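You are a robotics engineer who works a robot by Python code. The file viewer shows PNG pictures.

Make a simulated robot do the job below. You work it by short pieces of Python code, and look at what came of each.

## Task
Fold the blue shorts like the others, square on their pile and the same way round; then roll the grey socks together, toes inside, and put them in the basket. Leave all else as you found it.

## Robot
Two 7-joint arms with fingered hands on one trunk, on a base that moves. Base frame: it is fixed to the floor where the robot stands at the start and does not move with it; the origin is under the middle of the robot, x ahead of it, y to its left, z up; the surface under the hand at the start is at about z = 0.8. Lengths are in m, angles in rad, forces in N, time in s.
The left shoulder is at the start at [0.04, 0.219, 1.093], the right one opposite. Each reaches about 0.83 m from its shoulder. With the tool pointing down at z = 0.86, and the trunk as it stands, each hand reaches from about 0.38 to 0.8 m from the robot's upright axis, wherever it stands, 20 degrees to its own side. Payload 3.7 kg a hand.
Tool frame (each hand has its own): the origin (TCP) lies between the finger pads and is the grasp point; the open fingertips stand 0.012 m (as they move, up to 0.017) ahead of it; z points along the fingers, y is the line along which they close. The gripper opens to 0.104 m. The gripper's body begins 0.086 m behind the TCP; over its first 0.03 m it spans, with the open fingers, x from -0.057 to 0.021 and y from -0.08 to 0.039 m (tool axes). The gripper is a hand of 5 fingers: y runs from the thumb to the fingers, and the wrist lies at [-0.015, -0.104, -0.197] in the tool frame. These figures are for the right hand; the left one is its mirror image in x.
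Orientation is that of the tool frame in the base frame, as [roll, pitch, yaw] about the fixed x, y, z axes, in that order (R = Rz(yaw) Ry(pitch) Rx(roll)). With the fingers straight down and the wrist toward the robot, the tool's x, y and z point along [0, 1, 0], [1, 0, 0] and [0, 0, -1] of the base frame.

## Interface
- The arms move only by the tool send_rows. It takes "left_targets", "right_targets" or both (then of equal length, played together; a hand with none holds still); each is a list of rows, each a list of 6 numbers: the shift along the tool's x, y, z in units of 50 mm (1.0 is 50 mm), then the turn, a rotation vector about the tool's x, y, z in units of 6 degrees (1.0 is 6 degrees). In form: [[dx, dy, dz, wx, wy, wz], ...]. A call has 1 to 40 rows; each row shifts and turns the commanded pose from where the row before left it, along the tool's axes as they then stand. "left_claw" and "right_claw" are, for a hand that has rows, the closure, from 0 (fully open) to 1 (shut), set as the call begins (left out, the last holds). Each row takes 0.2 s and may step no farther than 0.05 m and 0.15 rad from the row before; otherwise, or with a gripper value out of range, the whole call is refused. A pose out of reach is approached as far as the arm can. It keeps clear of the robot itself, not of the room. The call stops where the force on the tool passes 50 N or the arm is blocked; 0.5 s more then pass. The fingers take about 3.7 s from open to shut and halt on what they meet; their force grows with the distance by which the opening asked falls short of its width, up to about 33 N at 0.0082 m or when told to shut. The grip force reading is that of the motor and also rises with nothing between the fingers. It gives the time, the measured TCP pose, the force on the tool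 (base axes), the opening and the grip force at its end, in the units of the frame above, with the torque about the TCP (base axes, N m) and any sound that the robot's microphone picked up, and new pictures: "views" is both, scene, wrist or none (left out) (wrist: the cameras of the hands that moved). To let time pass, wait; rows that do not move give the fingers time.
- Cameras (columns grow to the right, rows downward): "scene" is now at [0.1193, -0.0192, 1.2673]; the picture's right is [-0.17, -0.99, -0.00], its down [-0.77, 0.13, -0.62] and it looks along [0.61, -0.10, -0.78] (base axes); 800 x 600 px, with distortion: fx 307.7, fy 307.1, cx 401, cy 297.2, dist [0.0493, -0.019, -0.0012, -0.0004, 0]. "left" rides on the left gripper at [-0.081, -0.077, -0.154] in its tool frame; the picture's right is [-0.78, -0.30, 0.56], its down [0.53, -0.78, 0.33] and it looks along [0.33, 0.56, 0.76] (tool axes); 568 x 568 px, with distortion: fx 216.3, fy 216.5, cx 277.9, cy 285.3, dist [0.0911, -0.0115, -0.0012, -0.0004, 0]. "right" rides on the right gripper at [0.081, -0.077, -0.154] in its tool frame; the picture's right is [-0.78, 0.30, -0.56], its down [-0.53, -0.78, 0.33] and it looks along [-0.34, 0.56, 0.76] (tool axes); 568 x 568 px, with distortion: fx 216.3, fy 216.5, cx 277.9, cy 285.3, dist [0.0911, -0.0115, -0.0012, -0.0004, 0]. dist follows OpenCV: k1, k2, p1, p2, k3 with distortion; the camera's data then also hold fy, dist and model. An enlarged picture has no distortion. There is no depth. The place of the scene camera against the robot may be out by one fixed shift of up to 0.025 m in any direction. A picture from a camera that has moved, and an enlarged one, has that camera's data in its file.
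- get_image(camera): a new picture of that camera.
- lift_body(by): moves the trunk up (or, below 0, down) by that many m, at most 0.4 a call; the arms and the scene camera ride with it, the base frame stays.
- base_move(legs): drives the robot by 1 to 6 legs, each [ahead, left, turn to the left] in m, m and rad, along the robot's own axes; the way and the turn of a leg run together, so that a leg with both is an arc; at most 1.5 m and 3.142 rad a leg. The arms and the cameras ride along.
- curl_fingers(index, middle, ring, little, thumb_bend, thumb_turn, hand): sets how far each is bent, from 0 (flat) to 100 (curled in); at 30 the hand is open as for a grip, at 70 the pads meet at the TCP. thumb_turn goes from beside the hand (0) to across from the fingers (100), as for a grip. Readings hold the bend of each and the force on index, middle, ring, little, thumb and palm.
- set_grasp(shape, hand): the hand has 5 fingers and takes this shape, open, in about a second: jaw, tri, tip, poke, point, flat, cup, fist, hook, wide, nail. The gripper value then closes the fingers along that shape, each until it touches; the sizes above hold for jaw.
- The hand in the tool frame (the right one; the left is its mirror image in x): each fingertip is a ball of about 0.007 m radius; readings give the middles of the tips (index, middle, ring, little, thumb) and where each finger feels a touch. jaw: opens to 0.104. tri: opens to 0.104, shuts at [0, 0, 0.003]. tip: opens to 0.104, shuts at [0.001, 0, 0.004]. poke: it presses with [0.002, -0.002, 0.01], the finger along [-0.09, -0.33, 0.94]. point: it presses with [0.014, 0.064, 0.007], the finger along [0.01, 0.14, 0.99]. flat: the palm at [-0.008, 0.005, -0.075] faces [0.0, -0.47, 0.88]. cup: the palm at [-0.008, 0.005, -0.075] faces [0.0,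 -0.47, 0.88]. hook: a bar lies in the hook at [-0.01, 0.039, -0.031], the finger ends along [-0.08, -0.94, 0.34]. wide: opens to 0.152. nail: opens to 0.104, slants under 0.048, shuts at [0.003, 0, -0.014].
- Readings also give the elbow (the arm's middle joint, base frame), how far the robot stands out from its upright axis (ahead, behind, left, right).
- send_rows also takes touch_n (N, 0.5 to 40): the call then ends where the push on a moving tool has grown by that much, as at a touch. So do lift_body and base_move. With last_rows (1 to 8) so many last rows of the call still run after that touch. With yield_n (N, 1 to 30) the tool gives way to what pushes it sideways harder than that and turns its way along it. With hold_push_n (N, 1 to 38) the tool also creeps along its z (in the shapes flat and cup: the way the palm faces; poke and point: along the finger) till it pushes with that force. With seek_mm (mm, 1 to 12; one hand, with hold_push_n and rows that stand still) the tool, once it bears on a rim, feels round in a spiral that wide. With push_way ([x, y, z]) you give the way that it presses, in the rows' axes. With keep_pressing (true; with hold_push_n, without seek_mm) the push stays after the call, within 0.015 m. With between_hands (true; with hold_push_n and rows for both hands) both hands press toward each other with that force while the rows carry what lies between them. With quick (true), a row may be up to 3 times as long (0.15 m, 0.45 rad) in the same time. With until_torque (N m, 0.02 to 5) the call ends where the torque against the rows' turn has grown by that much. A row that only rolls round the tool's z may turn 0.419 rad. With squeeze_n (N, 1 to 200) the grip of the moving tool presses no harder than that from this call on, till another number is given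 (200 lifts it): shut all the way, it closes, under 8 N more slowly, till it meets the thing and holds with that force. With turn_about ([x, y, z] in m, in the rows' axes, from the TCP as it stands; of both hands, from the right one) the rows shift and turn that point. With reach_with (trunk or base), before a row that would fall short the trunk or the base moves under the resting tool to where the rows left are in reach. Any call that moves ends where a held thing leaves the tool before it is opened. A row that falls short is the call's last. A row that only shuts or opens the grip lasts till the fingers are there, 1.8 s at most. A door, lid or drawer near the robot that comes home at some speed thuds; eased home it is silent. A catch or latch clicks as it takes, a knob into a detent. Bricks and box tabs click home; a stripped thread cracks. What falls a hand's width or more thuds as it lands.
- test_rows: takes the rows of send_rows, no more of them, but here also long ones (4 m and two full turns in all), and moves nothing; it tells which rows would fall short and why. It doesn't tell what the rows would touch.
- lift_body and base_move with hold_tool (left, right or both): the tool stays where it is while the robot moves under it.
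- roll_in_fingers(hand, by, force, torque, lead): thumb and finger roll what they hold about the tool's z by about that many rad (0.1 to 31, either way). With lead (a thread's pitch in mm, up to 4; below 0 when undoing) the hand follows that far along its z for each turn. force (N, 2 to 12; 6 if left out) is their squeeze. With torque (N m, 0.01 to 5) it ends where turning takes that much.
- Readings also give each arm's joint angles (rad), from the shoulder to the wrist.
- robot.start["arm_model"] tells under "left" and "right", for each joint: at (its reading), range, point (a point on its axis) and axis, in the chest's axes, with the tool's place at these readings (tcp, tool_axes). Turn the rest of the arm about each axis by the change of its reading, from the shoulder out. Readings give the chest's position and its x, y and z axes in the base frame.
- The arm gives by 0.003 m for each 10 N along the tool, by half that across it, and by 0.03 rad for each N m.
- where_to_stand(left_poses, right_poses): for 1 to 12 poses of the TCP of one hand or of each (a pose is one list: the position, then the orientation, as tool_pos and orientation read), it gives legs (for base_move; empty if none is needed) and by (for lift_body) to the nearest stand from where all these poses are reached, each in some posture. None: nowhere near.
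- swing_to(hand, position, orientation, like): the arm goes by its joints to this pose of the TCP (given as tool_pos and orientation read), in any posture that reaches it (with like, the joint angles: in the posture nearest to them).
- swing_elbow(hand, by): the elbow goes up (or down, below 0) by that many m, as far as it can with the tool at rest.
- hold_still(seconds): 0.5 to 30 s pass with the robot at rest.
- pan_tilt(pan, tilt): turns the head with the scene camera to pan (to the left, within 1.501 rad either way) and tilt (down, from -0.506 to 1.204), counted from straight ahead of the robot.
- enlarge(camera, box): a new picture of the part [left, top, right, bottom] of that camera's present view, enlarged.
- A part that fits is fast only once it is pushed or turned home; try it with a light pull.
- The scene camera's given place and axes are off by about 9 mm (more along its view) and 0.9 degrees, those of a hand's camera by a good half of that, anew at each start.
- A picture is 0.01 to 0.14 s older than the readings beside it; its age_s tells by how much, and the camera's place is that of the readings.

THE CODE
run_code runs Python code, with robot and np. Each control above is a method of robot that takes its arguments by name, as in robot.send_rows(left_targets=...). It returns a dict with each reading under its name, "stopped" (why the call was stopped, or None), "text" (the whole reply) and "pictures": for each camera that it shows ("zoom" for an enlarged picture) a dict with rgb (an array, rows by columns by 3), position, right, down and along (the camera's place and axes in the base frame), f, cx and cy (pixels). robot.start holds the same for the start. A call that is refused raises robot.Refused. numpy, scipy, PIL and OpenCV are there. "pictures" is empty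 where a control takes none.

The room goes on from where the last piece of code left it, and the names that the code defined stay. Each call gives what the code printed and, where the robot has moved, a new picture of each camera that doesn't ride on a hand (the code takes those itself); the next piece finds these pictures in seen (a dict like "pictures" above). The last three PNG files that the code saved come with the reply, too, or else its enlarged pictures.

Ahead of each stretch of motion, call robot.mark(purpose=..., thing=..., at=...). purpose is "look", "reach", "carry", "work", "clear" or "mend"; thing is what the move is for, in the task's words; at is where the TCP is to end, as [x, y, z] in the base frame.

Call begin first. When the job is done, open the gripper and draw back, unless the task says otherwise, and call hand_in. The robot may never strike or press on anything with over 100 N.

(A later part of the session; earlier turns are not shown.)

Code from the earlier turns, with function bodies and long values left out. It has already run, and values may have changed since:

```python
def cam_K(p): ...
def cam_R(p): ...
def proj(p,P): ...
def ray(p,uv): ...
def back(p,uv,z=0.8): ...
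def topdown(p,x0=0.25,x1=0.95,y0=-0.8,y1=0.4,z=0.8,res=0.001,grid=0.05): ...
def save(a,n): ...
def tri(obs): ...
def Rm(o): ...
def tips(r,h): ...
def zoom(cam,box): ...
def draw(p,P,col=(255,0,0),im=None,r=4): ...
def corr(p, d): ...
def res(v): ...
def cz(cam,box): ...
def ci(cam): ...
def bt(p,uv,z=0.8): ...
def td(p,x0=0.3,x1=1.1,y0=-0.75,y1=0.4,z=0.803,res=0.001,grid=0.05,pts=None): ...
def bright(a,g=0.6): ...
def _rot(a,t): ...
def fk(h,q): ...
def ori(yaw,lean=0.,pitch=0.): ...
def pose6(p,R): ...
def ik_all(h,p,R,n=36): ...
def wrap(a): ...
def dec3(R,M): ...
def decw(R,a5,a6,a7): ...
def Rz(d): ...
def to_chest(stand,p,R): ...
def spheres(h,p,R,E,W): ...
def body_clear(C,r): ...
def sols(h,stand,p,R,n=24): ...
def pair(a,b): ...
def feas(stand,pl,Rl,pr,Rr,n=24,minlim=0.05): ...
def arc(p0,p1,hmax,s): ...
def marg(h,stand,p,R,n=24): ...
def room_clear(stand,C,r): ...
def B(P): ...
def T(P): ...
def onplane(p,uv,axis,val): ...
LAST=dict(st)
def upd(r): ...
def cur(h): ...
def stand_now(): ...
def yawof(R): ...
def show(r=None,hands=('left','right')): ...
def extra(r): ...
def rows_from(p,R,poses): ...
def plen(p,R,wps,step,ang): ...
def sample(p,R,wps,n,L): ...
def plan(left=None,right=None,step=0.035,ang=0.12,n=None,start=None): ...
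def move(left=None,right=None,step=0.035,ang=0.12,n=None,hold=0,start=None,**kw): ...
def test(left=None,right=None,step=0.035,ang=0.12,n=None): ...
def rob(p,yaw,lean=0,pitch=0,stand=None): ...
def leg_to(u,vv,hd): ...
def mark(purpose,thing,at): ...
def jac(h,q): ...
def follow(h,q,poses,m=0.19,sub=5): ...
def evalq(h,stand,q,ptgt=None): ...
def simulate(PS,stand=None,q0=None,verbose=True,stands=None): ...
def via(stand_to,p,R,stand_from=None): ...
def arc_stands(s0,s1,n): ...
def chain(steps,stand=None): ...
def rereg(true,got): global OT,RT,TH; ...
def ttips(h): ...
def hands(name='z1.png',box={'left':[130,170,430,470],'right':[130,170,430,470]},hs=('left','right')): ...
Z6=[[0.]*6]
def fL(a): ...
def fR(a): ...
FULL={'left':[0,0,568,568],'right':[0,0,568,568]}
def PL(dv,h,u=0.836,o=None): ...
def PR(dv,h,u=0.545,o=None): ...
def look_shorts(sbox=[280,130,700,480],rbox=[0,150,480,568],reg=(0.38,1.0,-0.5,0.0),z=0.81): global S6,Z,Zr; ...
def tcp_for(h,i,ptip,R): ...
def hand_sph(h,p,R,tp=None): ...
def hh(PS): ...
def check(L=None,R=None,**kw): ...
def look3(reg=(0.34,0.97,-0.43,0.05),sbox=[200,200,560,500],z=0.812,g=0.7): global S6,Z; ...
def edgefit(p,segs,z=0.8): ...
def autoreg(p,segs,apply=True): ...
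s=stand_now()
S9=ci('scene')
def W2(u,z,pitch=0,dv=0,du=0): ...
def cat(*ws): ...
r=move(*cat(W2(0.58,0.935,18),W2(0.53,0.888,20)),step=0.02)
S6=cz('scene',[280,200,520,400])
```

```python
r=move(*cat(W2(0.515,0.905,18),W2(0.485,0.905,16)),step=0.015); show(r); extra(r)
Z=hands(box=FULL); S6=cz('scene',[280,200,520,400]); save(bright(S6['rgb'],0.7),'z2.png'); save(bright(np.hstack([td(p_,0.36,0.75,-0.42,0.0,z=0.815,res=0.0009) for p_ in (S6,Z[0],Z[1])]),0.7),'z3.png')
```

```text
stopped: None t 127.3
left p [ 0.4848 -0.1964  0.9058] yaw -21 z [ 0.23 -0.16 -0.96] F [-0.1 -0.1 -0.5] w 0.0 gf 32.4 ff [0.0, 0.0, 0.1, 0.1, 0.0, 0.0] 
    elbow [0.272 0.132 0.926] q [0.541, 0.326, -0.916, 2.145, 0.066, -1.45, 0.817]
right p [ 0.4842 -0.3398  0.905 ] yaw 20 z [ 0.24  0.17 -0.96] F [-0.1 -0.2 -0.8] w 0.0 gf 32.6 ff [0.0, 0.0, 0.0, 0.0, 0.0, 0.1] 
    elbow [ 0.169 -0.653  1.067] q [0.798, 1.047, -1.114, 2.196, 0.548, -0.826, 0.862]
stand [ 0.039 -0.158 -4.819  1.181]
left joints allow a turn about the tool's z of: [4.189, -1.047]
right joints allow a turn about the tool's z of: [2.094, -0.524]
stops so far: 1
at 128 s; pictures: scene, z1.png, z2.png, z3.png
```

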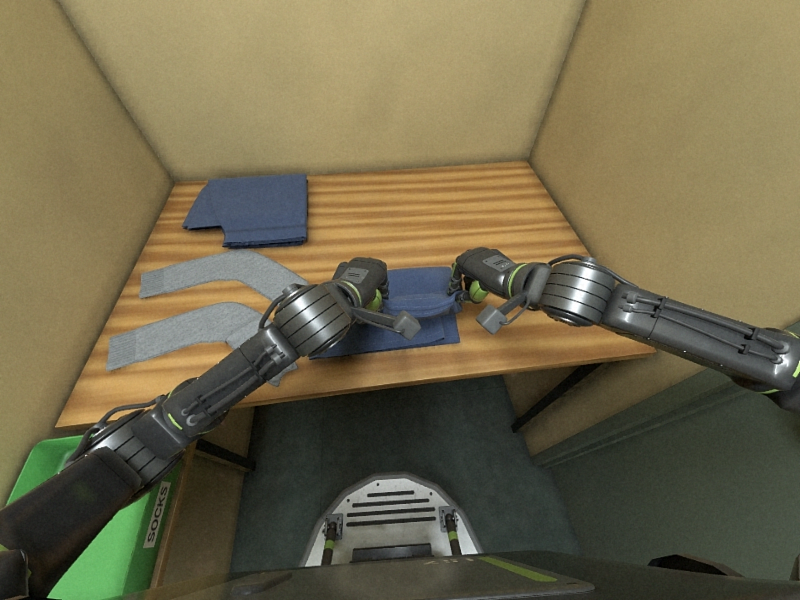

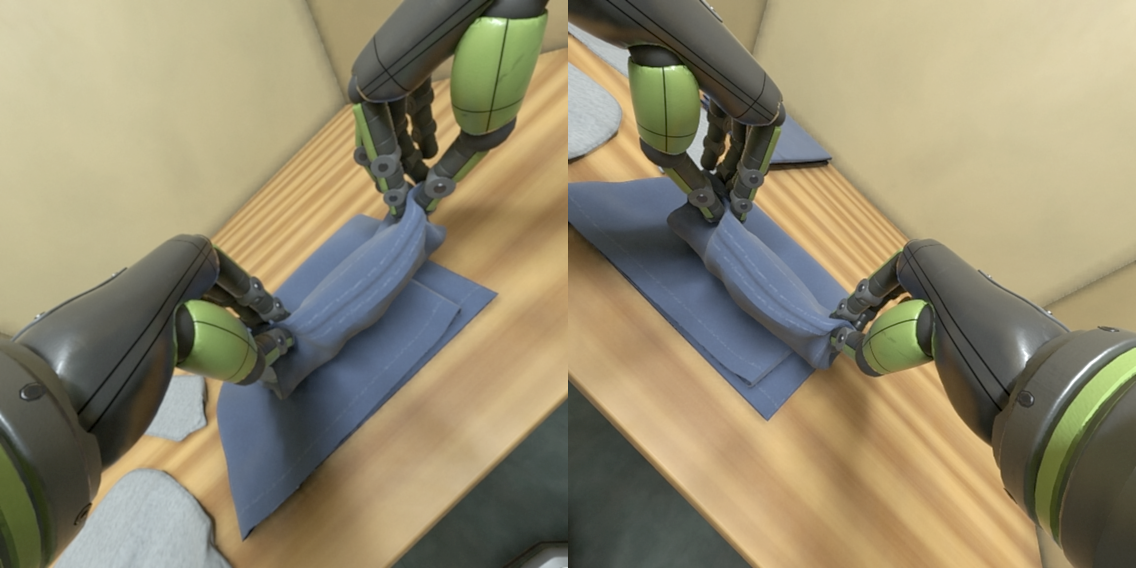

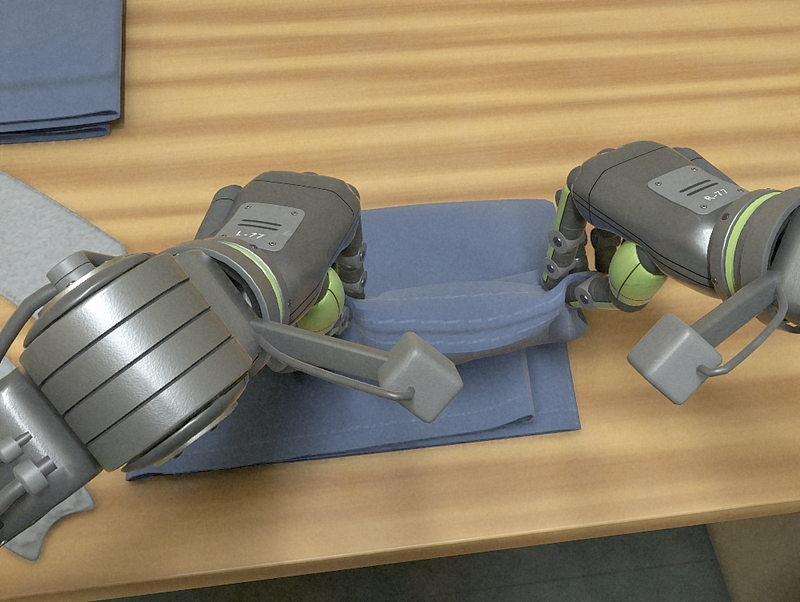

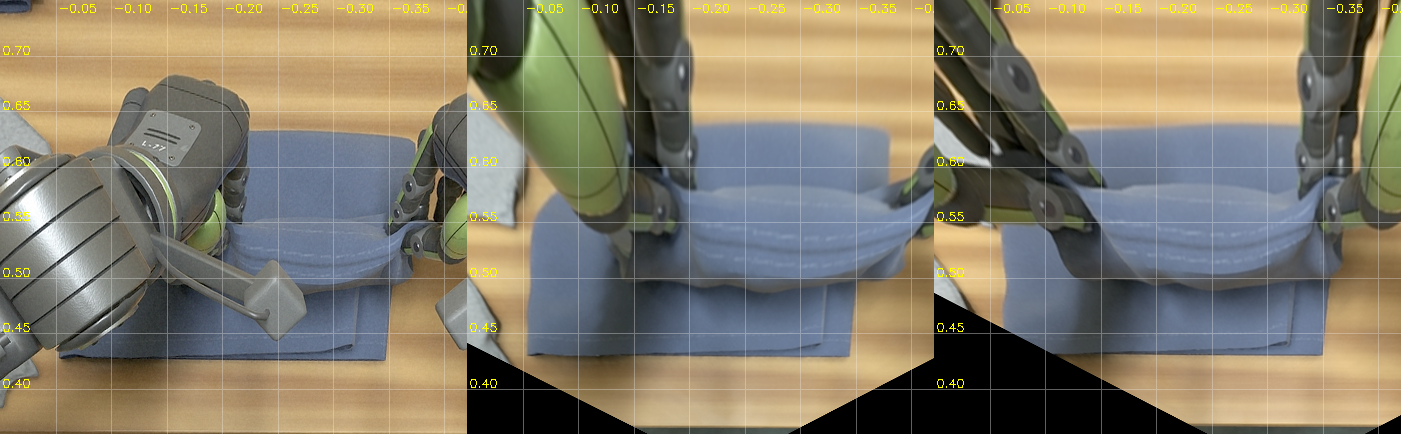

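```python
r=upd(robot.swing_elbow(hand='right',by=-0.09)); show(r,('right',))
c,q=chain([('move',*cat(W2(0.468,0.868,12),W2(0.44,0.834,4))),('move',*W2(0.41,0.834,-8)),('move',*W2(0.335,0.822,-10))])
r=move(*cat(W2(0.468,0.868,12),W2(0.44,0.834,4)),step=0.015); show(r); extra(r)
Z=hands(box=FULL); S6=cz('scene',[280,220,520,420]); save(bright(S6['rgb'],0.7),'z2.png'); save(bright(np.hstack([td(p_,0.33,0.72,-0.42,0.0,z=0.815,res=0.0009) for p_ in (S6,Z[0],Z[1])]),0.7),'z3.png')
```

```text
stopped: None t 129.8
right p [ 0.4844 -0.339   0.9053] yaw 21 z [ 0.23  0.17 -0.96] F [ 0.1 -0.3 -1. ] w 0.0 gf 33.2 ff [0.0, 0.0, 0.1, 0.0, 0.1, 0.1] 
    elbow [ 0.14  -0.609  0.98 ] q [0.379, 0.819, -0.567, 2.194, 0.627, -1.03, 0.485]
stand [ 0.039 -0.158 -4.819  1.182]
move
  sim left  room 0.085 body 0.083 lim 0.53 err 0.000 E [0.248 0.13  0.913] q [ 0.46  0.32 -0.97  2.07  0.12 -1.47  0.82]
  sim right room 0.053 body 0.165 lim 0.90 err 0.000 E [ 0.128 -0.605  0.972] q [ 0.32  0.81 -0.66  2.15  0.61 -1.11  0.47]
  sim pair 0.018
move
  sim left  room 0.080 body 0.072 lim 0.33 err 0.000 E [0.261 0.108 0.915] q [ 0.5   0.25 -0.95  2.04  0.29 -1.68  0.8 ]
  sim right room 0.057 body 0.165 lim 0.65 err 0.000 E [ 0.151 -0.6    0.976] q [ 0.42  0.78 -0.71  2.16  0.73 -1.36  0.48]
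  sim pair -0.005
move
  sim left  room 0.084 body 0.046 lim 0.23 err 0.000 E [0.227 0.111 0.898] q [ 0.39  0.26 -1.06  2.2   0.17 -1.78  0.89]
  sim right room 0.039 body 0.096 lim 0.65 err 0.000 E [ 0.105 -0.621  0.984] q [ 0.25  0.89 -0.72  2.36  0.64 -1.35  0.59]
  sim pair -0.009
stopped: None t 131.4
left p [ 0.4397 -0.1969  0.8347] yaw -22 z [ 0.04 -0.09 -0.99] F [ 1.  -1.5  1. ] w 0.0 gf 33.2 ff [0.0, 0.0, 0.0, 0.1, 0.0, 0.0] 
    elbow [0.247 0.13  0.911] q [0.449, 0.314, -0.963, 2.08, 0.115, -1.48, 0.812]
right p [ 0.4406 -0.3404  0.8344] yaw 22 z [ 0.05  0.09 -1.  ] F [0.7 1.1 1.2] w 0.0 gf 32.7 ff [0.0, 0.0, 0.0, 0.1, 0.1, 0.1] 
    elbow [ 0.128 -0.606  0.972] q [0.321, 0.813, -0.661, 2.162, 0.602, -1.11, 0.473]
stand [ 0.039 -0.158 -4.819  1.182]
left joints allow a turn about the tool's z of: [4.014, -0.873]
right joints allow a turn about the tool's z of: [1.571, -3.665]
stops so far: 1
at 132 s; pictures: scene, z1.png, z2.png, z3.png
```

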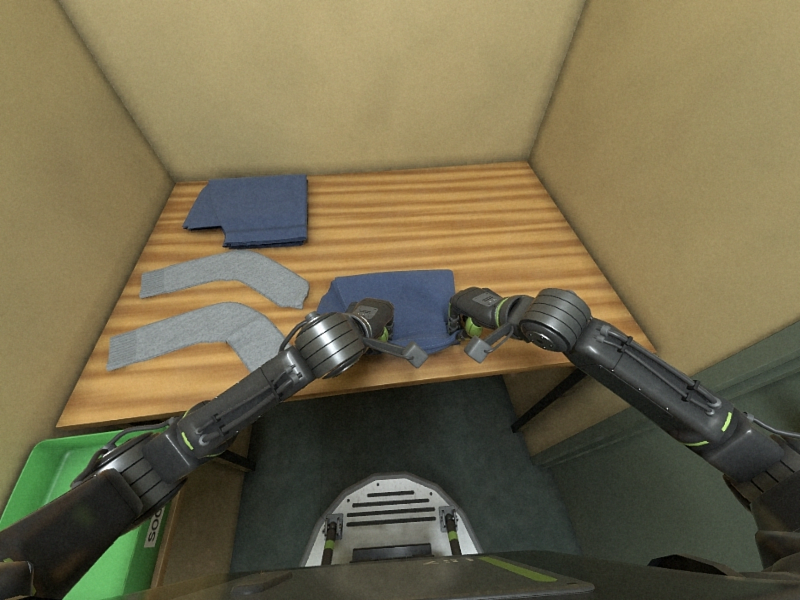

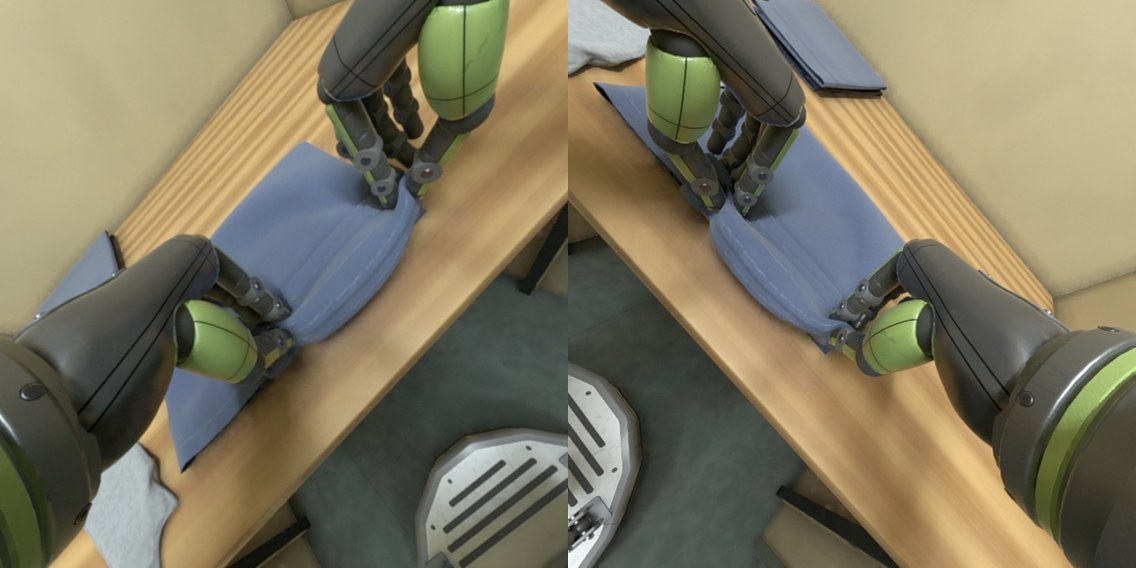

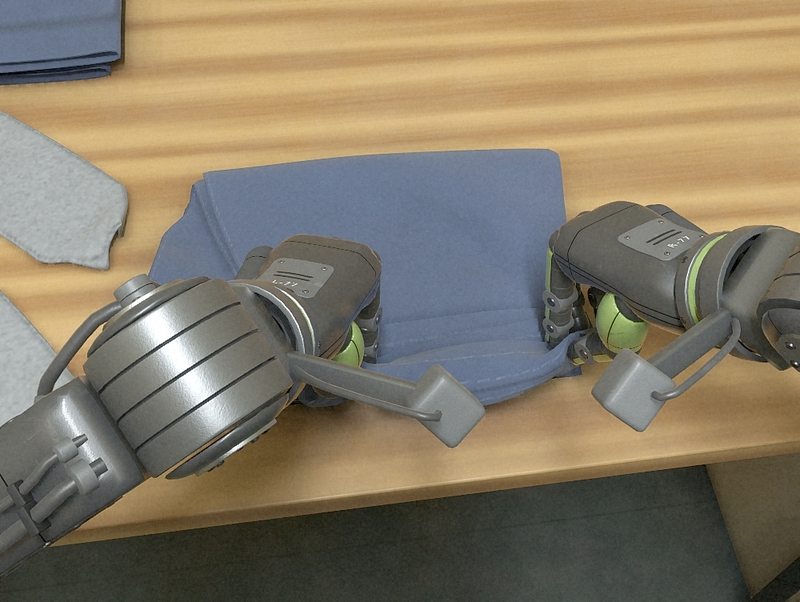

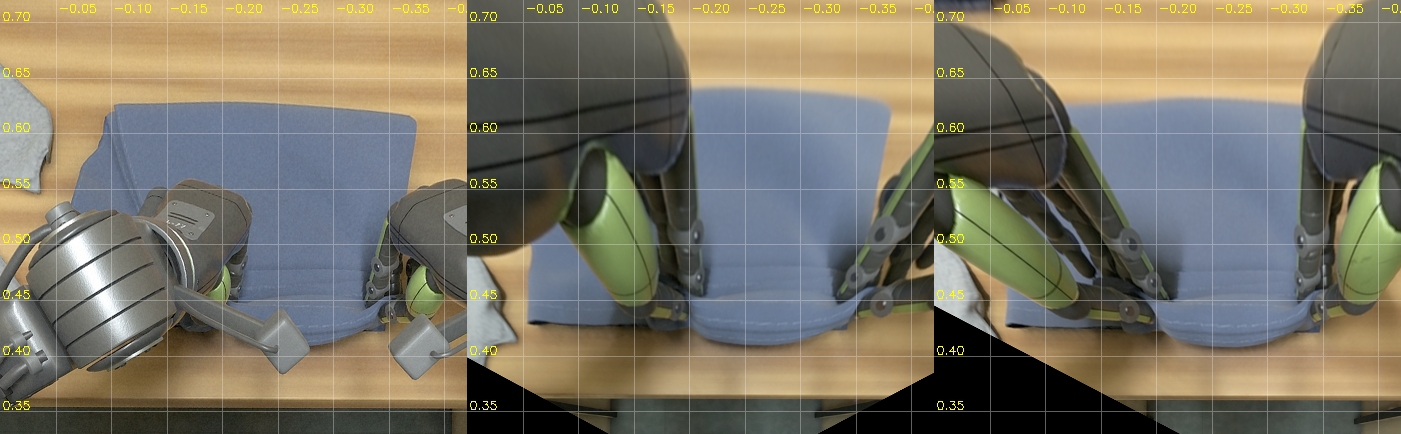

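```python
mark('clear','blue shorts',[0.44,-0.34,0.836])
r=move(*W2(0.44,0.837,2),n=2,hold=10,left_claw=0.25,right_claw=0.25); show(r); extra(r)
print(ttips('left'),ttips('right'),sep='\n')
def look4():
    global Z,S6
    Z=hands(box={'left':[150,130,490,470],'right':[78,130,418,470]}); S6=cz('scene',[280,220,520,420]); save(bright(S6['rgb'],0.7),'z2.png'); save(bright(np.hstack([td(p_,0.33,0.68,-0.42,0.0,z=0.815,res=0.0009) for p_ in (S6,Z[0],Z[1])]),0.7),'z3.png')
look4()
```

```text
stopped: None t 134.3
left p [ 0.44   -0.1963  0.8367] yaw -22 z [ 0.01 -0.08 -1.  ] F [-0.   0.1  0.1] w 0.0768 gf 0.1 ff [0.1, 0.1, 0.0, 0.1, 0.1, 0.0] 
    elbow [0.255 0.128 0.915] q [0.482, 0.312, -0.967, 2.07, 0.162, -1.513, 0.819]
right p [ 0.4405 -0.3395  0.8364] yaw 22 z [ 0.    0.08 -1.  ] F [-0.3 -0.2 -0.3] w 0.079 gf 0.0 ff [0.1, 0.1, 0.0, 0.0, 0.1, 0.0] 
    elbow [ 0.137 -0.603  0.973] q [0.361, 0.799, -0.672, 2.15, 0.644, -1.171, 0.471]
stand [ 0.039 -0.158 -4.819  1.182]
left joints allow a turn about the tool's z of: [4.014, -0.873]
right joints allow a turn about the tool's z of: [1.396, -3.665]
stops so far: 1
[[ 0.4805 -0.2191  0.8353]
 [ 0.4865 -0.2036  0.833 ]
 [ 0.4925 -0.1882  0.8355]
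 [ 0.4993 -0.1738  0.8497]
 [ 0.3966 -0.1788  0.832 ]]
[[ 0.4808 -0.3171  0.8348]
 [ 0.4876 -0.3324  0.8332]
 [ 0.4941 -0.3473  0.8358]
 [ 0.498  -0.3632  0.8472]
 [ 0.3967 -0.3569  0.8314]]
at 134 s; pictures: scene, z1.png, z2.png, z3.png
```

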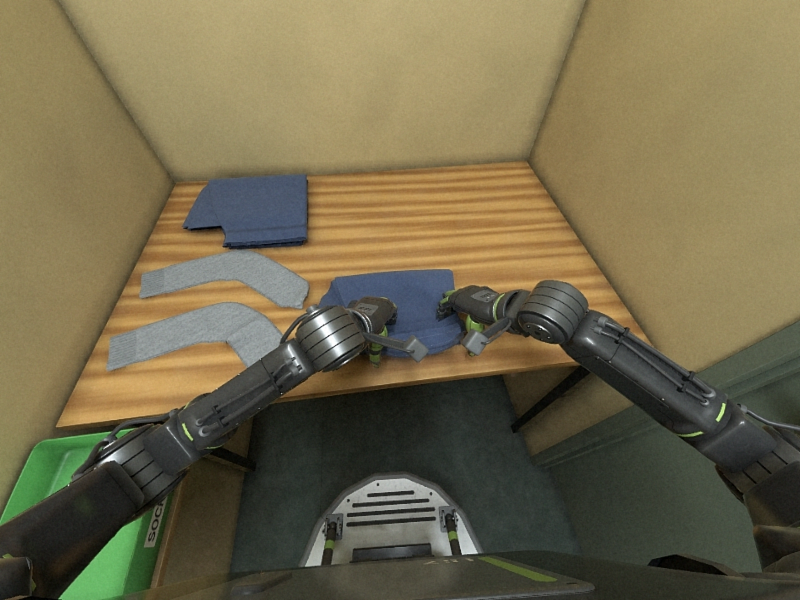

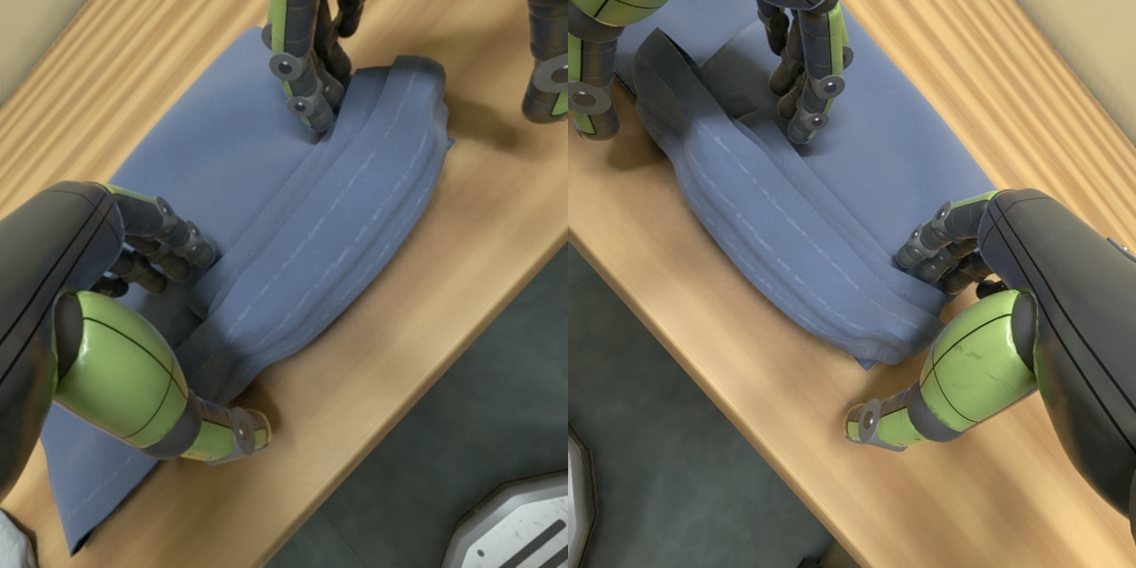

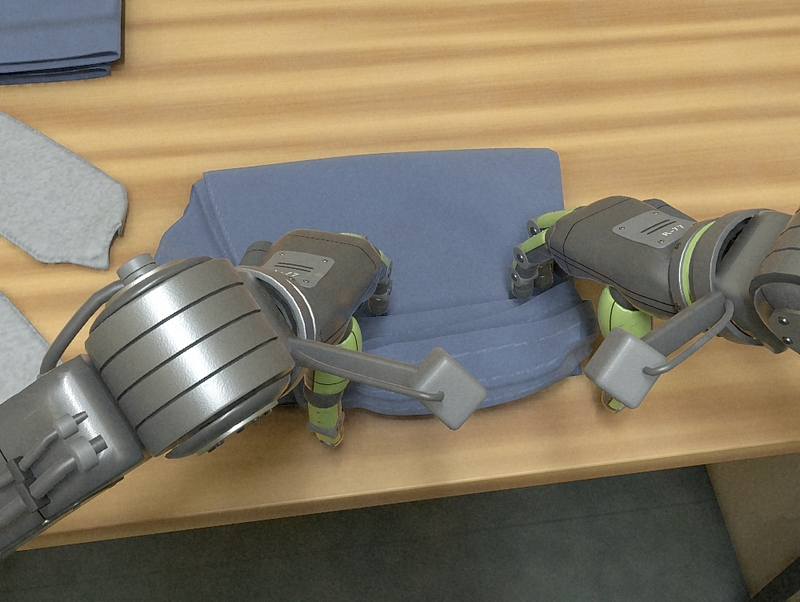

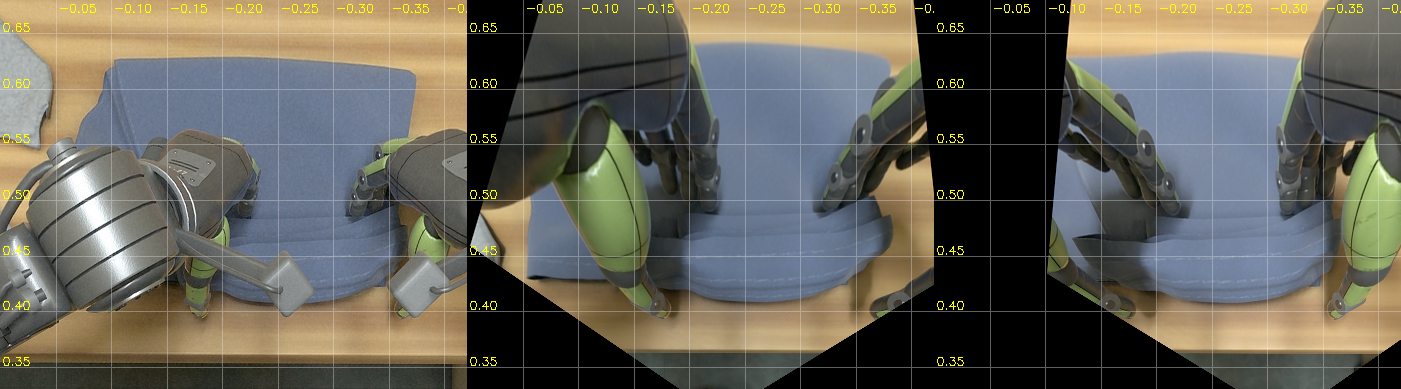

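```python
oL,oR=ori(-24,2,-3),ori(24,-2,-3)
def SW(u,z): return [tcp_for('left',1,[u,-0.207,z+0.001],oL)],[tcp_for('right',1,[u,-0.330,z],oR)]
print(SW(0.5,0.82)[0][0][0],SW(0.5,0.82)[1][0][0])
ev=check(*cat(SW(0.503,0.83),SW(0.503,0.8205),SW(0.445,0.8205),SW(0.385,0.818)),step=0.008)
tt=test(*cat(SW(0.503,0.83),SW(0.503,0.8205),SW(0.445,0.8205),SW(0.385,0.818)),step=0.008)
mark('work','blue shorts',SW(0.385,0.818)[1][0][0])
r=move(*cat(SW(0.501,0.83),SW(0.503,0.8205)),step=0.008); show(r)
r=move(*SW(0.45,0.8205),step=0.007); show(r); extra(r)
look4()
```

```text
[ 0.4542 -0.1983  0.8285] [ 0.4535 -0.3388  0.8266]
  sim left  room 0.079 body 0.035 lim 0.29 err 0.000 E [0.224 0.12  0.898] q [ 0.38  0.29 -1.13  2.24  0.05 -1.72  0.89]
  sim right room 0.031 body 0.077 lim 0.75 err 0.000 E [ 0.085 -0.629  0.99 ] q [ 0.16  0.94 -0.71  2.41  0.52 -1.22  0.59]
  sim pair -0.001
  hands min 0.000 end 0.000 rows 19
19 rows: every row is in reach
left fingertips at the last pose, as now bent (base frame): [[0.339, -0.281, 0.82], [0.348, -0.266, 0.82], [0.357, -0.253, 0.822], [0.368, -0.242, 0.836], [0.265, -0.225, 0.826]]
right fingertips at the last pose, as now bent (base frame): [[0.324, -0.371, 0.819], [0.329, -0.388, 0.818], [0.334, -0.403, 0.821], [0.337, -0.418, 0.834], [0.237, -0.402, 0.824]]
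stopped: None t 135.6
left p [ 0.4565 -0.1983  0.8287] yaw -24 z [-0.07 -0.01 -1.  ] F [ 0.1 -0.1  0.6] w 0.0768 gf 0.0 ff [0.0, 0.1, 0.0, 0.1, 0.1, 0.0] 
    elbow [0.276 0.113 0.925] q [0.559, 0.269, -0.951, 1.944, 0.281, -1.546, 0.731]
right p [ 0.456  -0.3387  0.8267] yaw 24 z [-0.06  0.01 -1.  ] F [ 0.1  0.2 -0.1] w 0.0809 gf 0.0 ff [0.1, 0.0, 0.1, 0.0, 0.0, 0.0] 
    elbow [ 0.166 -0.59   0.971] q [0.464, 0.737, -0.73, 2.046, 0.688, -1.251, 0.389]
stand [ 0.039 -0.158 -4.819  1.182]
stopped: None t 137.8
left p [ 0.4032 -0.1978  0.8271] yaw -24 z [-0.06 -0.01 -1.  ] F [ 0.4 -0.3  0.1] w 0.0768 gf 0.0 ff [0.0, 0.0, 0.1, 0.0, 0.0, 0.1] 
    elbow [0.251 0.118 0.911] q [0.466, 0.283, -1.012, 2.101, 0.173, -1.627, 0.806]
right p [ 0.4043 -0.3388  0.8269] yaw 24 z [-0.06  0.01 -1.  ] F [ 0.3 -0.5 -0.1] w 0.0809 gf 0.0 ff [0.1, 0.0, 0.0, 0.0, 0.0, 0.0] 
    elbow [ 0.131 -0.608  0.975] q [0.342, 0.826, -0.714, 2.224, 0.63, -1.255, 0.476]
stand [ 0.039 -0.158 -4.819  1.182]
left joints allow a turn about the tool's z of: [4.014, -0.698]
right joints allow a turn about the tool's z of: [1.047, -3.84]
stops so far: 1
at 138 s; pictures: scene, z1.png, z2.png, z3.png
```

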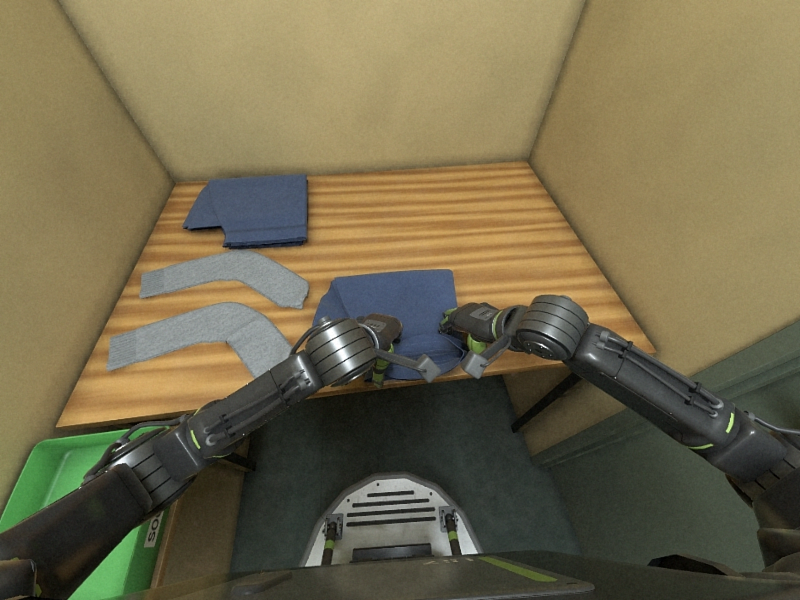

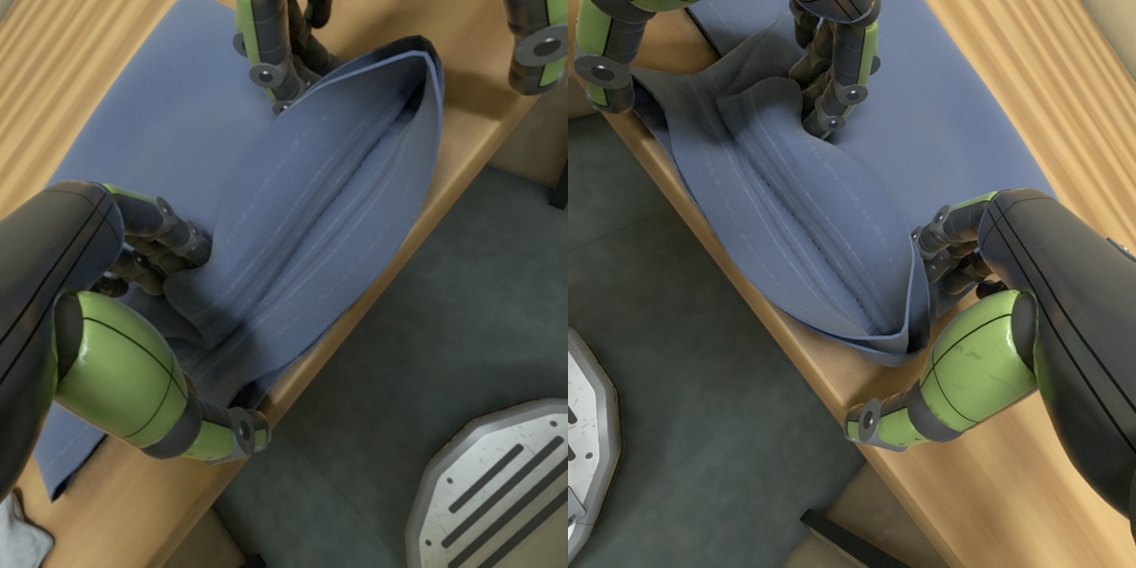

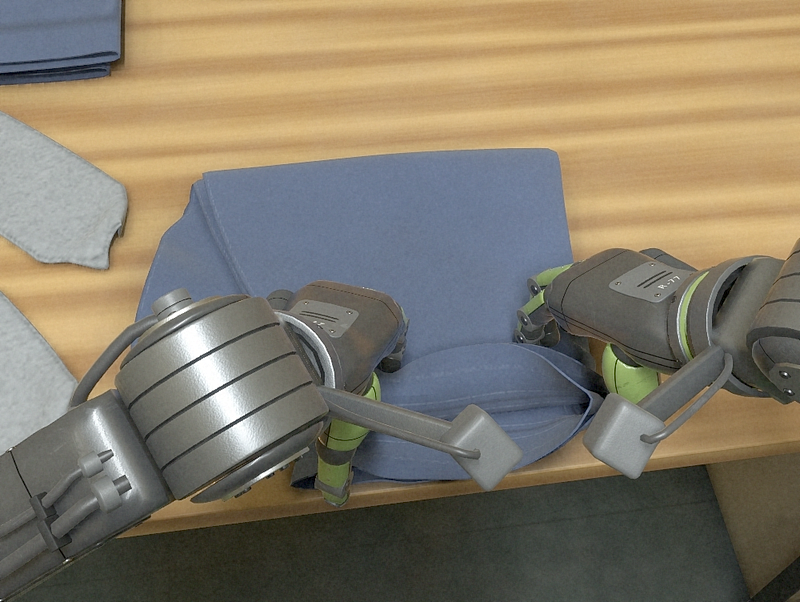

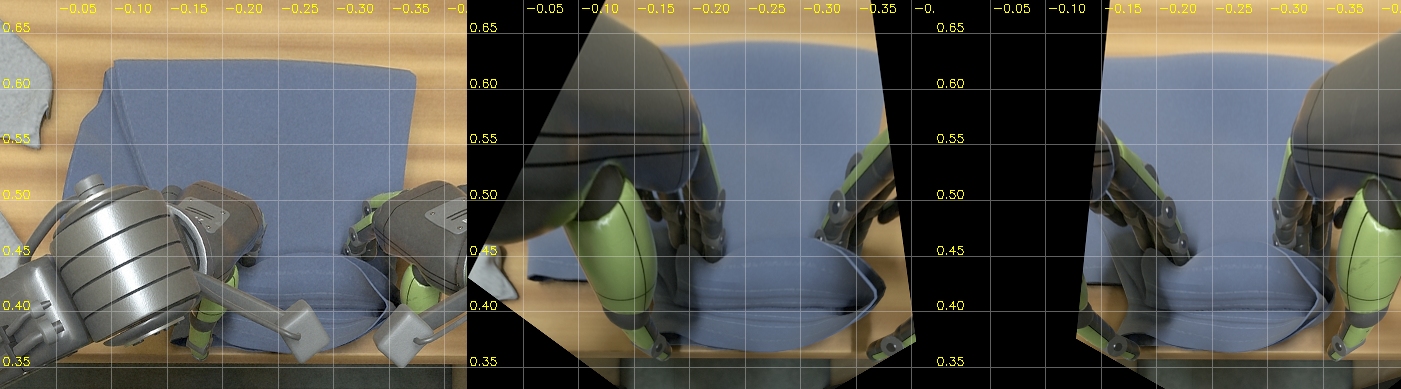

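```python
r=move(*cat(SW(0.415,0.8195),SW(0.378,0.8175)),step=0.008); show(r); extra(r)
look4()
```

```text
stopped: None t 141.2
left p [ 0.3317 -0.1981  0.8237] yaw -24 z [-0.06 -0.01 -1.  ] F [0.1 0.3 0.1] w 0.0768 gf 0.1 ff [0.1, 0.1, 0.1, 0.0, 0.0, 0.0] 
    elbow [0.218 0.122 0.896] q [0.354, 0.288, -1.143, 2.262, 0.01, -1.716, 0.899]
right p [ 0.331  -0.339   0.8241] yaw 24 z [-0.06  0.01 -1.  ] F [-0.2  0.1  0.3] w 0.0809 gf 0.1 ff [0.1, 0.1, 0.0, 0.0, 0.1, 0.0] 
    elbow [ 0.08  -0.63   0.991] q [0.133, 0.948, -0.702, 2.438, 0.489, -1.225, 0.604]
stand [ 0.039 -0.158 -4.819  1.182]
left joints allow a turn about the tool's z of: [4.538, -0.698]
right joints allow a turn about the tool's z of: [1.396, -4.189]
stops so far: 1
at 142 s; pictures: scene, z1.png, z2.png, z3.png
```

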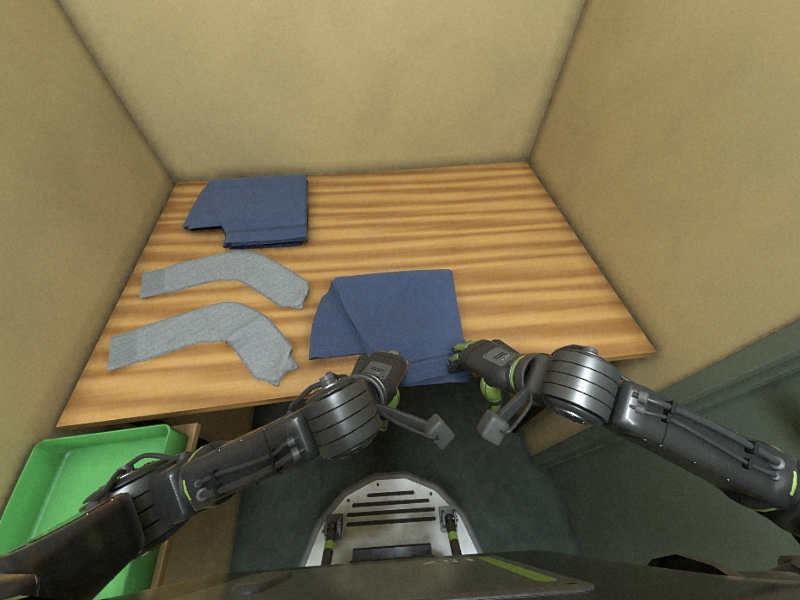

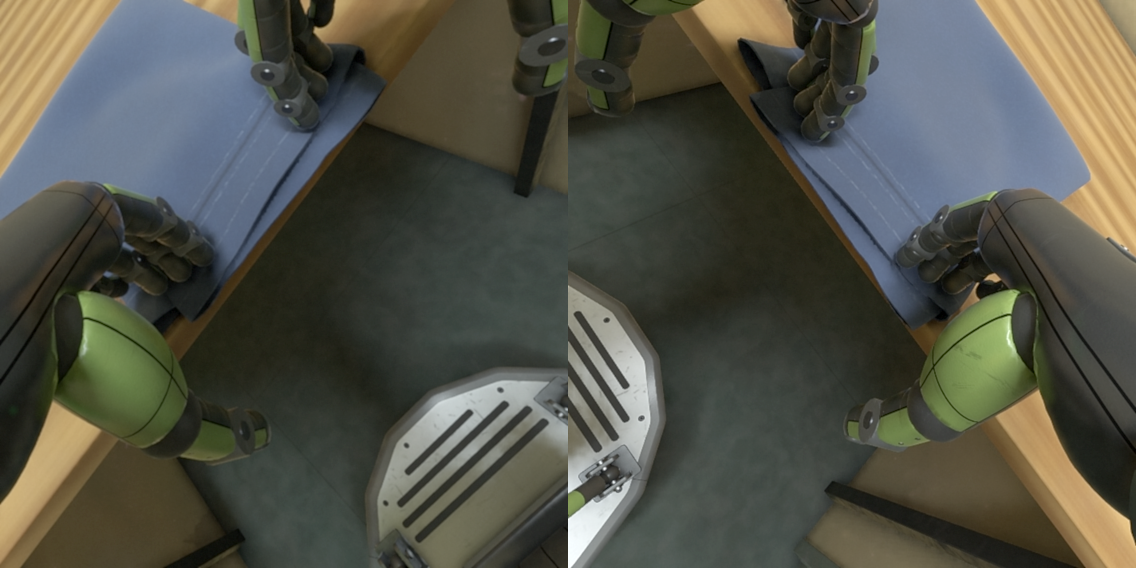

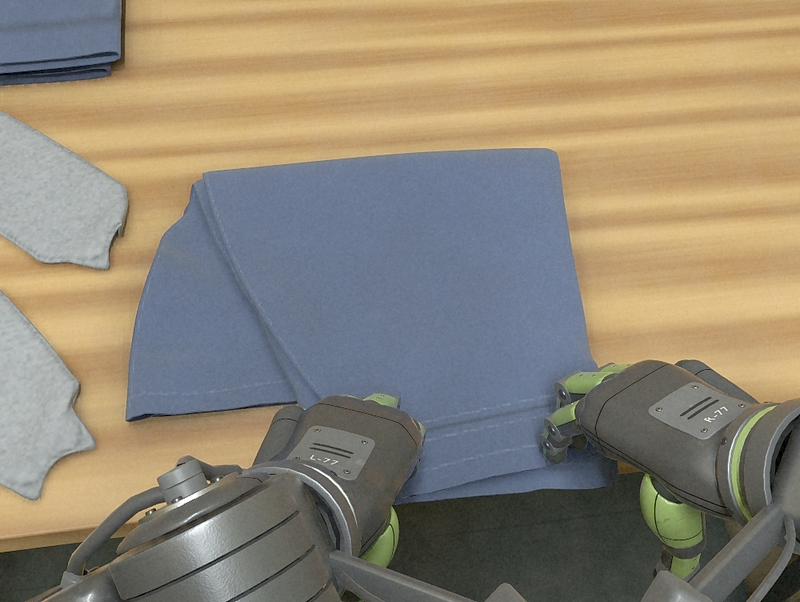

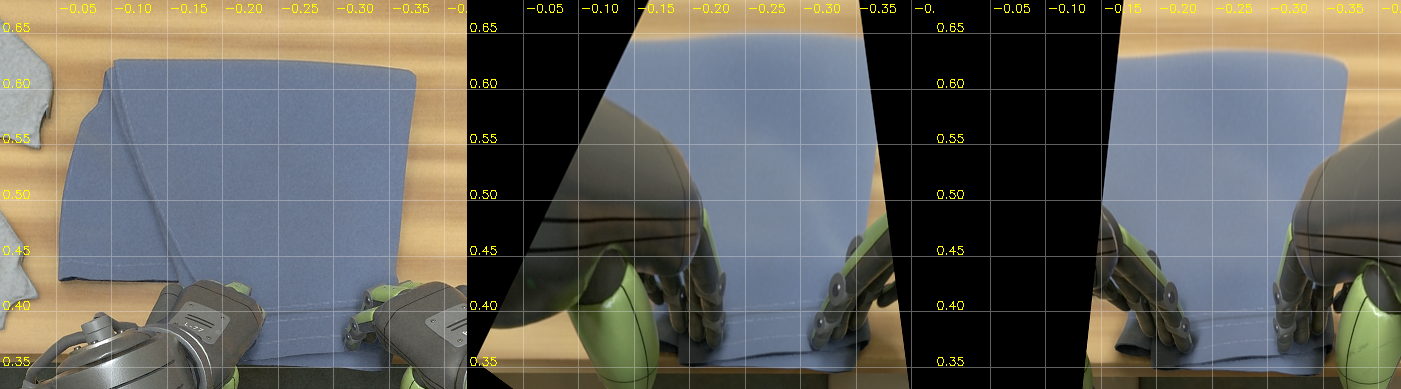

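```python
oL,oR=ori(6,0),ori(12,0)
Lw=[(np.array([0.345,-0.195,0.86]),ori(-22,2,-3)),(np.array([0.50,-0.135,0.875]),ori(-3,0)),(np.array([0.583,-0.124,0.85]),oL)]
Rw=[(np.array([0.345,-0.341,0.86]),ori(24,-2,-3)),(np.array([0.495,-0.347,0.875]),ori(16,0)),(np.array([0.575,-0.345,0.85]),oR)]
ev=check(Lw,Rw,step=0.03)
mark('reach','blue shorts',[0.577,-0.345,0.82])
r=move(Lw,Rw,step=0.03,left_claw=0.52,right_claw=0.52); show(r); extra(r)
print(ttips('left'),ttips('right'),sep='\n')
Z=hands(box=FULL); S6=cz('scene',[280,220,520,420]); save(bright(S6['rgb'],0.7),'z2.png'); save(bright(np.hstack([td(p_,0.33,0.68,-0.42,0.0,z=0.818,res=0.0009,pts=np.r_[ttips('left'),ttips('right')]) for p_ in (S6,Z[0],Z[1])]),0.7),'z3.png')
```

```text
sim left  room 0.082 body 0.047 lim 0.18 err 0.000 E [0.336 0.13  0.988] q [ 0.84  0.35 -1.03  1.65  0.29 -1.56  1.14]
  sim right room 0.028 body 0.080 lim 0.62 err 0.000 E [ 0.238 -0.538  0.976] q [ 0.69  0.52 -0.73  1.67  0.57 -1.27  0.43]
  sim pair -0.000
  hands min 0.000 end 0.011 rows 10
stopped: None t 144.1
left p [ 0.584  -0.1244  0.8505] yaw 6 z [-0.   -0.01 -1.  ] F [-0.1 -0.  -0.1] w 0.0494 gf 0.2 ff [0.1, 0.0, 0.0, 0.0, 0.1, 0.1] 
    elbow [0.306 0.097 0.946] q [0.667, 0.218, -0.766, 1.669, 0.099, -1.611, 0.92]
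right p [ 0.5752 -0.3434  0.8486] yaw 12 z [-0.  0. -1.] F [-0.4 -0.5 -0.1] w 0.0498 gf 0.1 ff [0.0, 0.0, 0.1, 0.1, 0.0, 0.1] 
    elbow [ 0.237 -0.537  0.973] q [0.684, 0.515, -0.726, 1.688, 0.569, -1.279, 0.429]
stand [ 0.039 -0.158 -4.819  1.182]
left joints allow a turn about the tool's z of: [2.618, -1.047]
right joints allow a turn about the tool's z of: [1.396, -2.094]
stops so far: 1
[[ 0.6167 -0.1272  0.8468]
 [ 0.6144 -0.1095  0.8465]
 [ 0.613  -0.0949  0.8491]
 [ 0.6147 -0.0786  0.8629]
 [ 0.5511 -0.1275  0.8478]]
[[ 0.6051 -0.3312  0.8448]
 [ 0.6095 -0.3482  0.8445]
 [ 0.6133 -0.3628  0.8469]
 [ 0.6184 -0.378   0.8599]
 [ 0.5425 -0.351   0.8461]]
at 144 s; pictures: scene, z1.png, z2.png, z3.png
```

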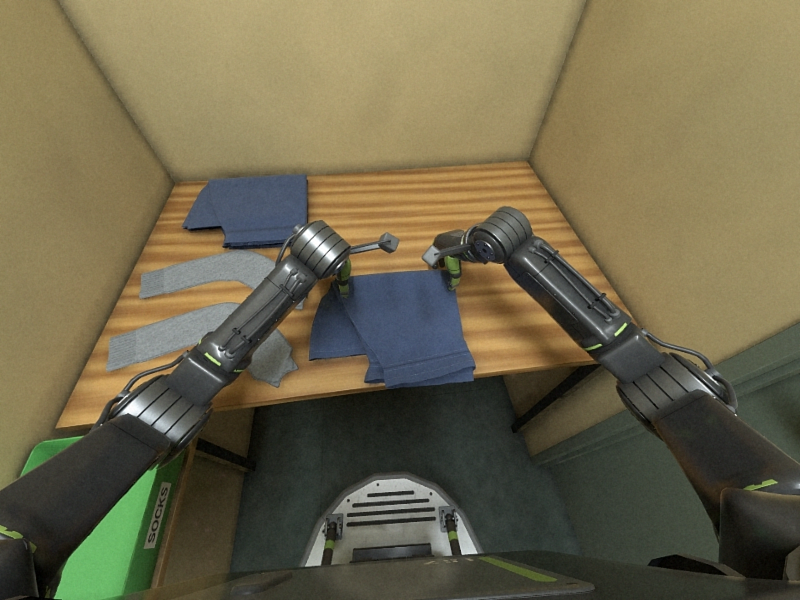

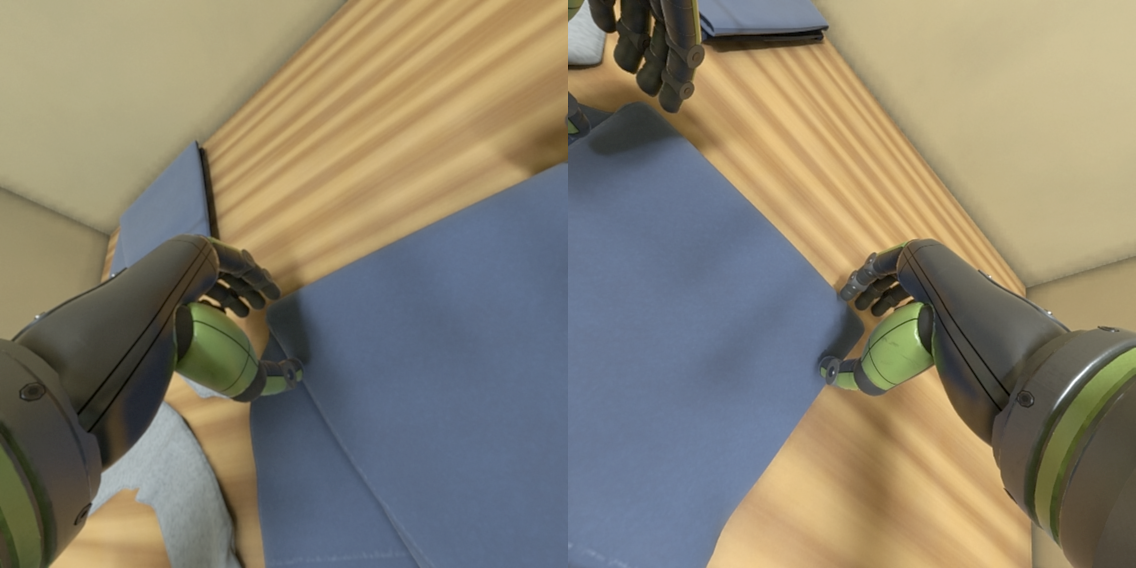

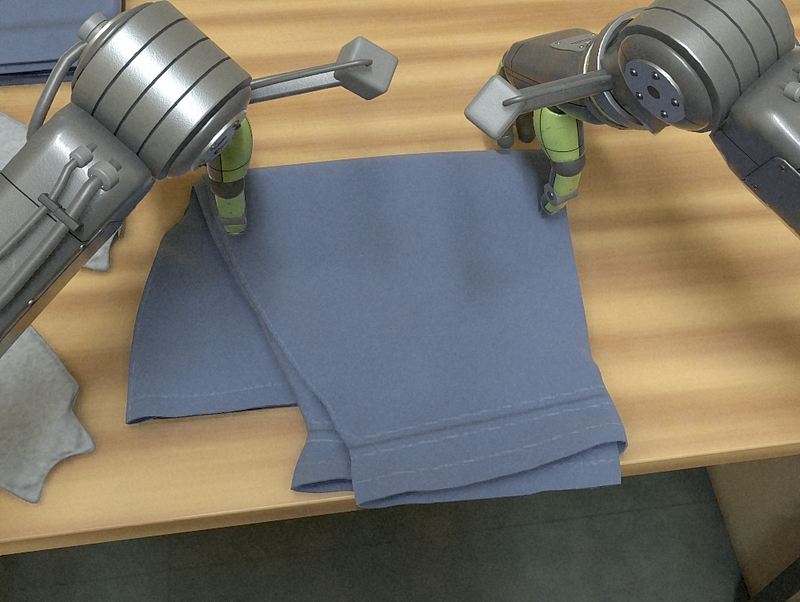

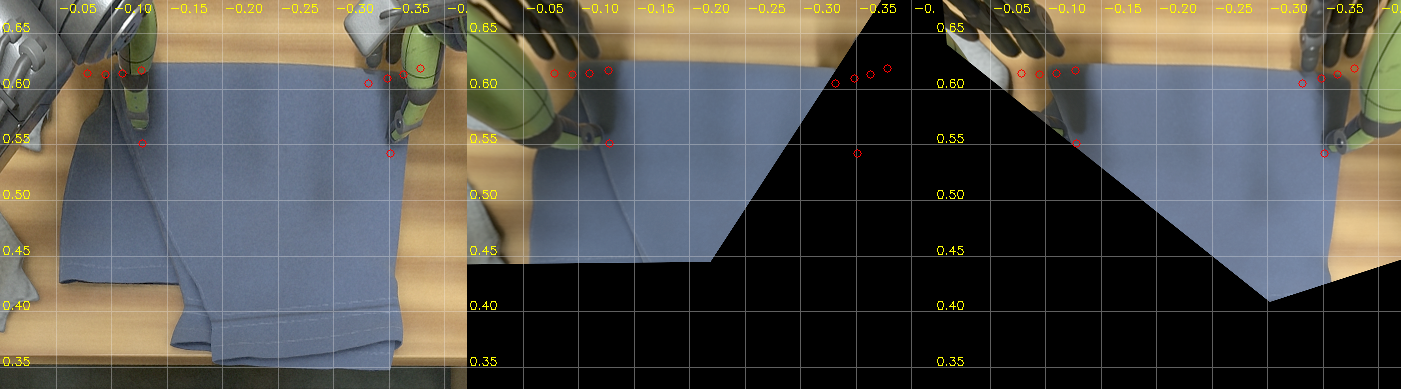

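```python
r=move([(np.array([0.584,-0.131,0.832]),oL)],[(np.array([0.578,-0.343,0.832]),oR)],step=0.012)
r=upd(robot.send_rows(left_targets=Z6*9,right_targets=Z6*9,hold_push_n=7)); show(r)
print(ttips('left'),ttips('right'),sep='\n')
Z=hands('z2.png')
if min(LAST['left_force'][2],LAST['right_force'][2])>4.5:
    r=upd(robot.send_rows(left_targets=Z6*11,right_targets=Z6*11,hold_push_n=7,left_claw=1.0,right_claw=1.0)); show(r); extra(r)
    print(ttips('left'),ttips('right'),sep='\n')
    Z=hands(); S6=cz('scene',[280,220,520,420]); save(bright(S6['rgb'],0.7),'z3.png')
```

```text
stopped: None t 148.0
left p [ 0.5851 -0.131   0.8224] yaw 6 z [ 0.01  0.   -1.  ] F [ 0.4 -0.5  6.3] w 0.0502 gf 0.0 ff [0.0, 0.0, 0.1, 0.0, 0.1, 0.0] 
    elbow [0.298 0.092 0.939] q [0.635, 0.197, -0.792, 1.602, 0.049, -1.538, 0.948]
right p [ 0.5784 -0.3432  0.8193] yaw 12 z [ 0.01 -0.   -1.  ] F [1.9 0.4 5.8] w 0.0502 gf 0.1 ff [0.0, 0.1, 0.1, 0.0, 0.0, 0.0] 
    elbow [ 0.232 -0.532  0.965] q [0.648, 0.497, -0.742, 1.628, 0.529, -1.197, 0.414]
stand [ 0.039 -0.158 -4.819  1.182]
[[ 0.6179 -0.1335  0.819 ]
 [ 0.6155 -0.1159  0.8188]
 [ 0.6139 -0.1013  0.8215]
 [ 0.6153 -0.0851  0.8355]
 [ 0.5519 -0.134   0.8197]]
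[[ 0.6084 -0.331   0.8157]
 [ 0.6127 -0.348   0.8156]
 [ 0.6165 -0.3626  0.8181]
 [ 0.6215 -0.3778  0.8313]
 [ 0.5457 -0.3508  0.8164]]
stopped: None t 152.7
left p [ 0.5846 -0.1314  0.8235] yaw 6 z [ 0.01  0.   -1.  ] F [ 0.7 -1.4  6.8] w 0.0 gf 32.9 ff [0.0, 0.0, 0.1, 0.0, 0.0, 0.1] 
    elbow [0.299 0.091 0.939] q [0.639, 0.197, -0.791, 1.602, 0.052, -1.543, 0.944]
right p [ 0.5782 -0.3439  0.8166] yaw 12 z [ 0.  0. -1.] F [-0.6  0.   7.3] w 0.0 gf 33.2 ff [0.1, 0.0, 0.1, 0.0, 0.1, 0.1] 
    elbow [ 0.231 -0.531  0.964] q [0.646, 0.496, -0.744, 1.618, 0.531, -1.19, 0.41]
stand [ 0.039 -0.158 -4.819  1.182]
left joints allow a turn about the tool's z of: [2.443, -1.222]
right joints allow a turn about the tool's z of: [2.443, -1.92]
stops so far: 1
[[ 0.5915 -0.137   0.8187]
 [ 0.589  -0.1192  0.8184]
 [ 0.5819 -0.1048  0.8237]
 [ 0.5812 -0.0891  0.8364]
 [ 0.5734 -0.132   0.8202]]
[[ 0.5846 -0.3367  0.8123]
 [ 0.5811 -0.3531  0.812 ]
 [ 0.5833 -0.3707  0.8161]
 [ 0.5889 -0.3838  0.8288]
 [ 0.5812 -0.3432  0.8145]]
at 153 s; pictures: scene, z2.png, z1.png, z3.png
```

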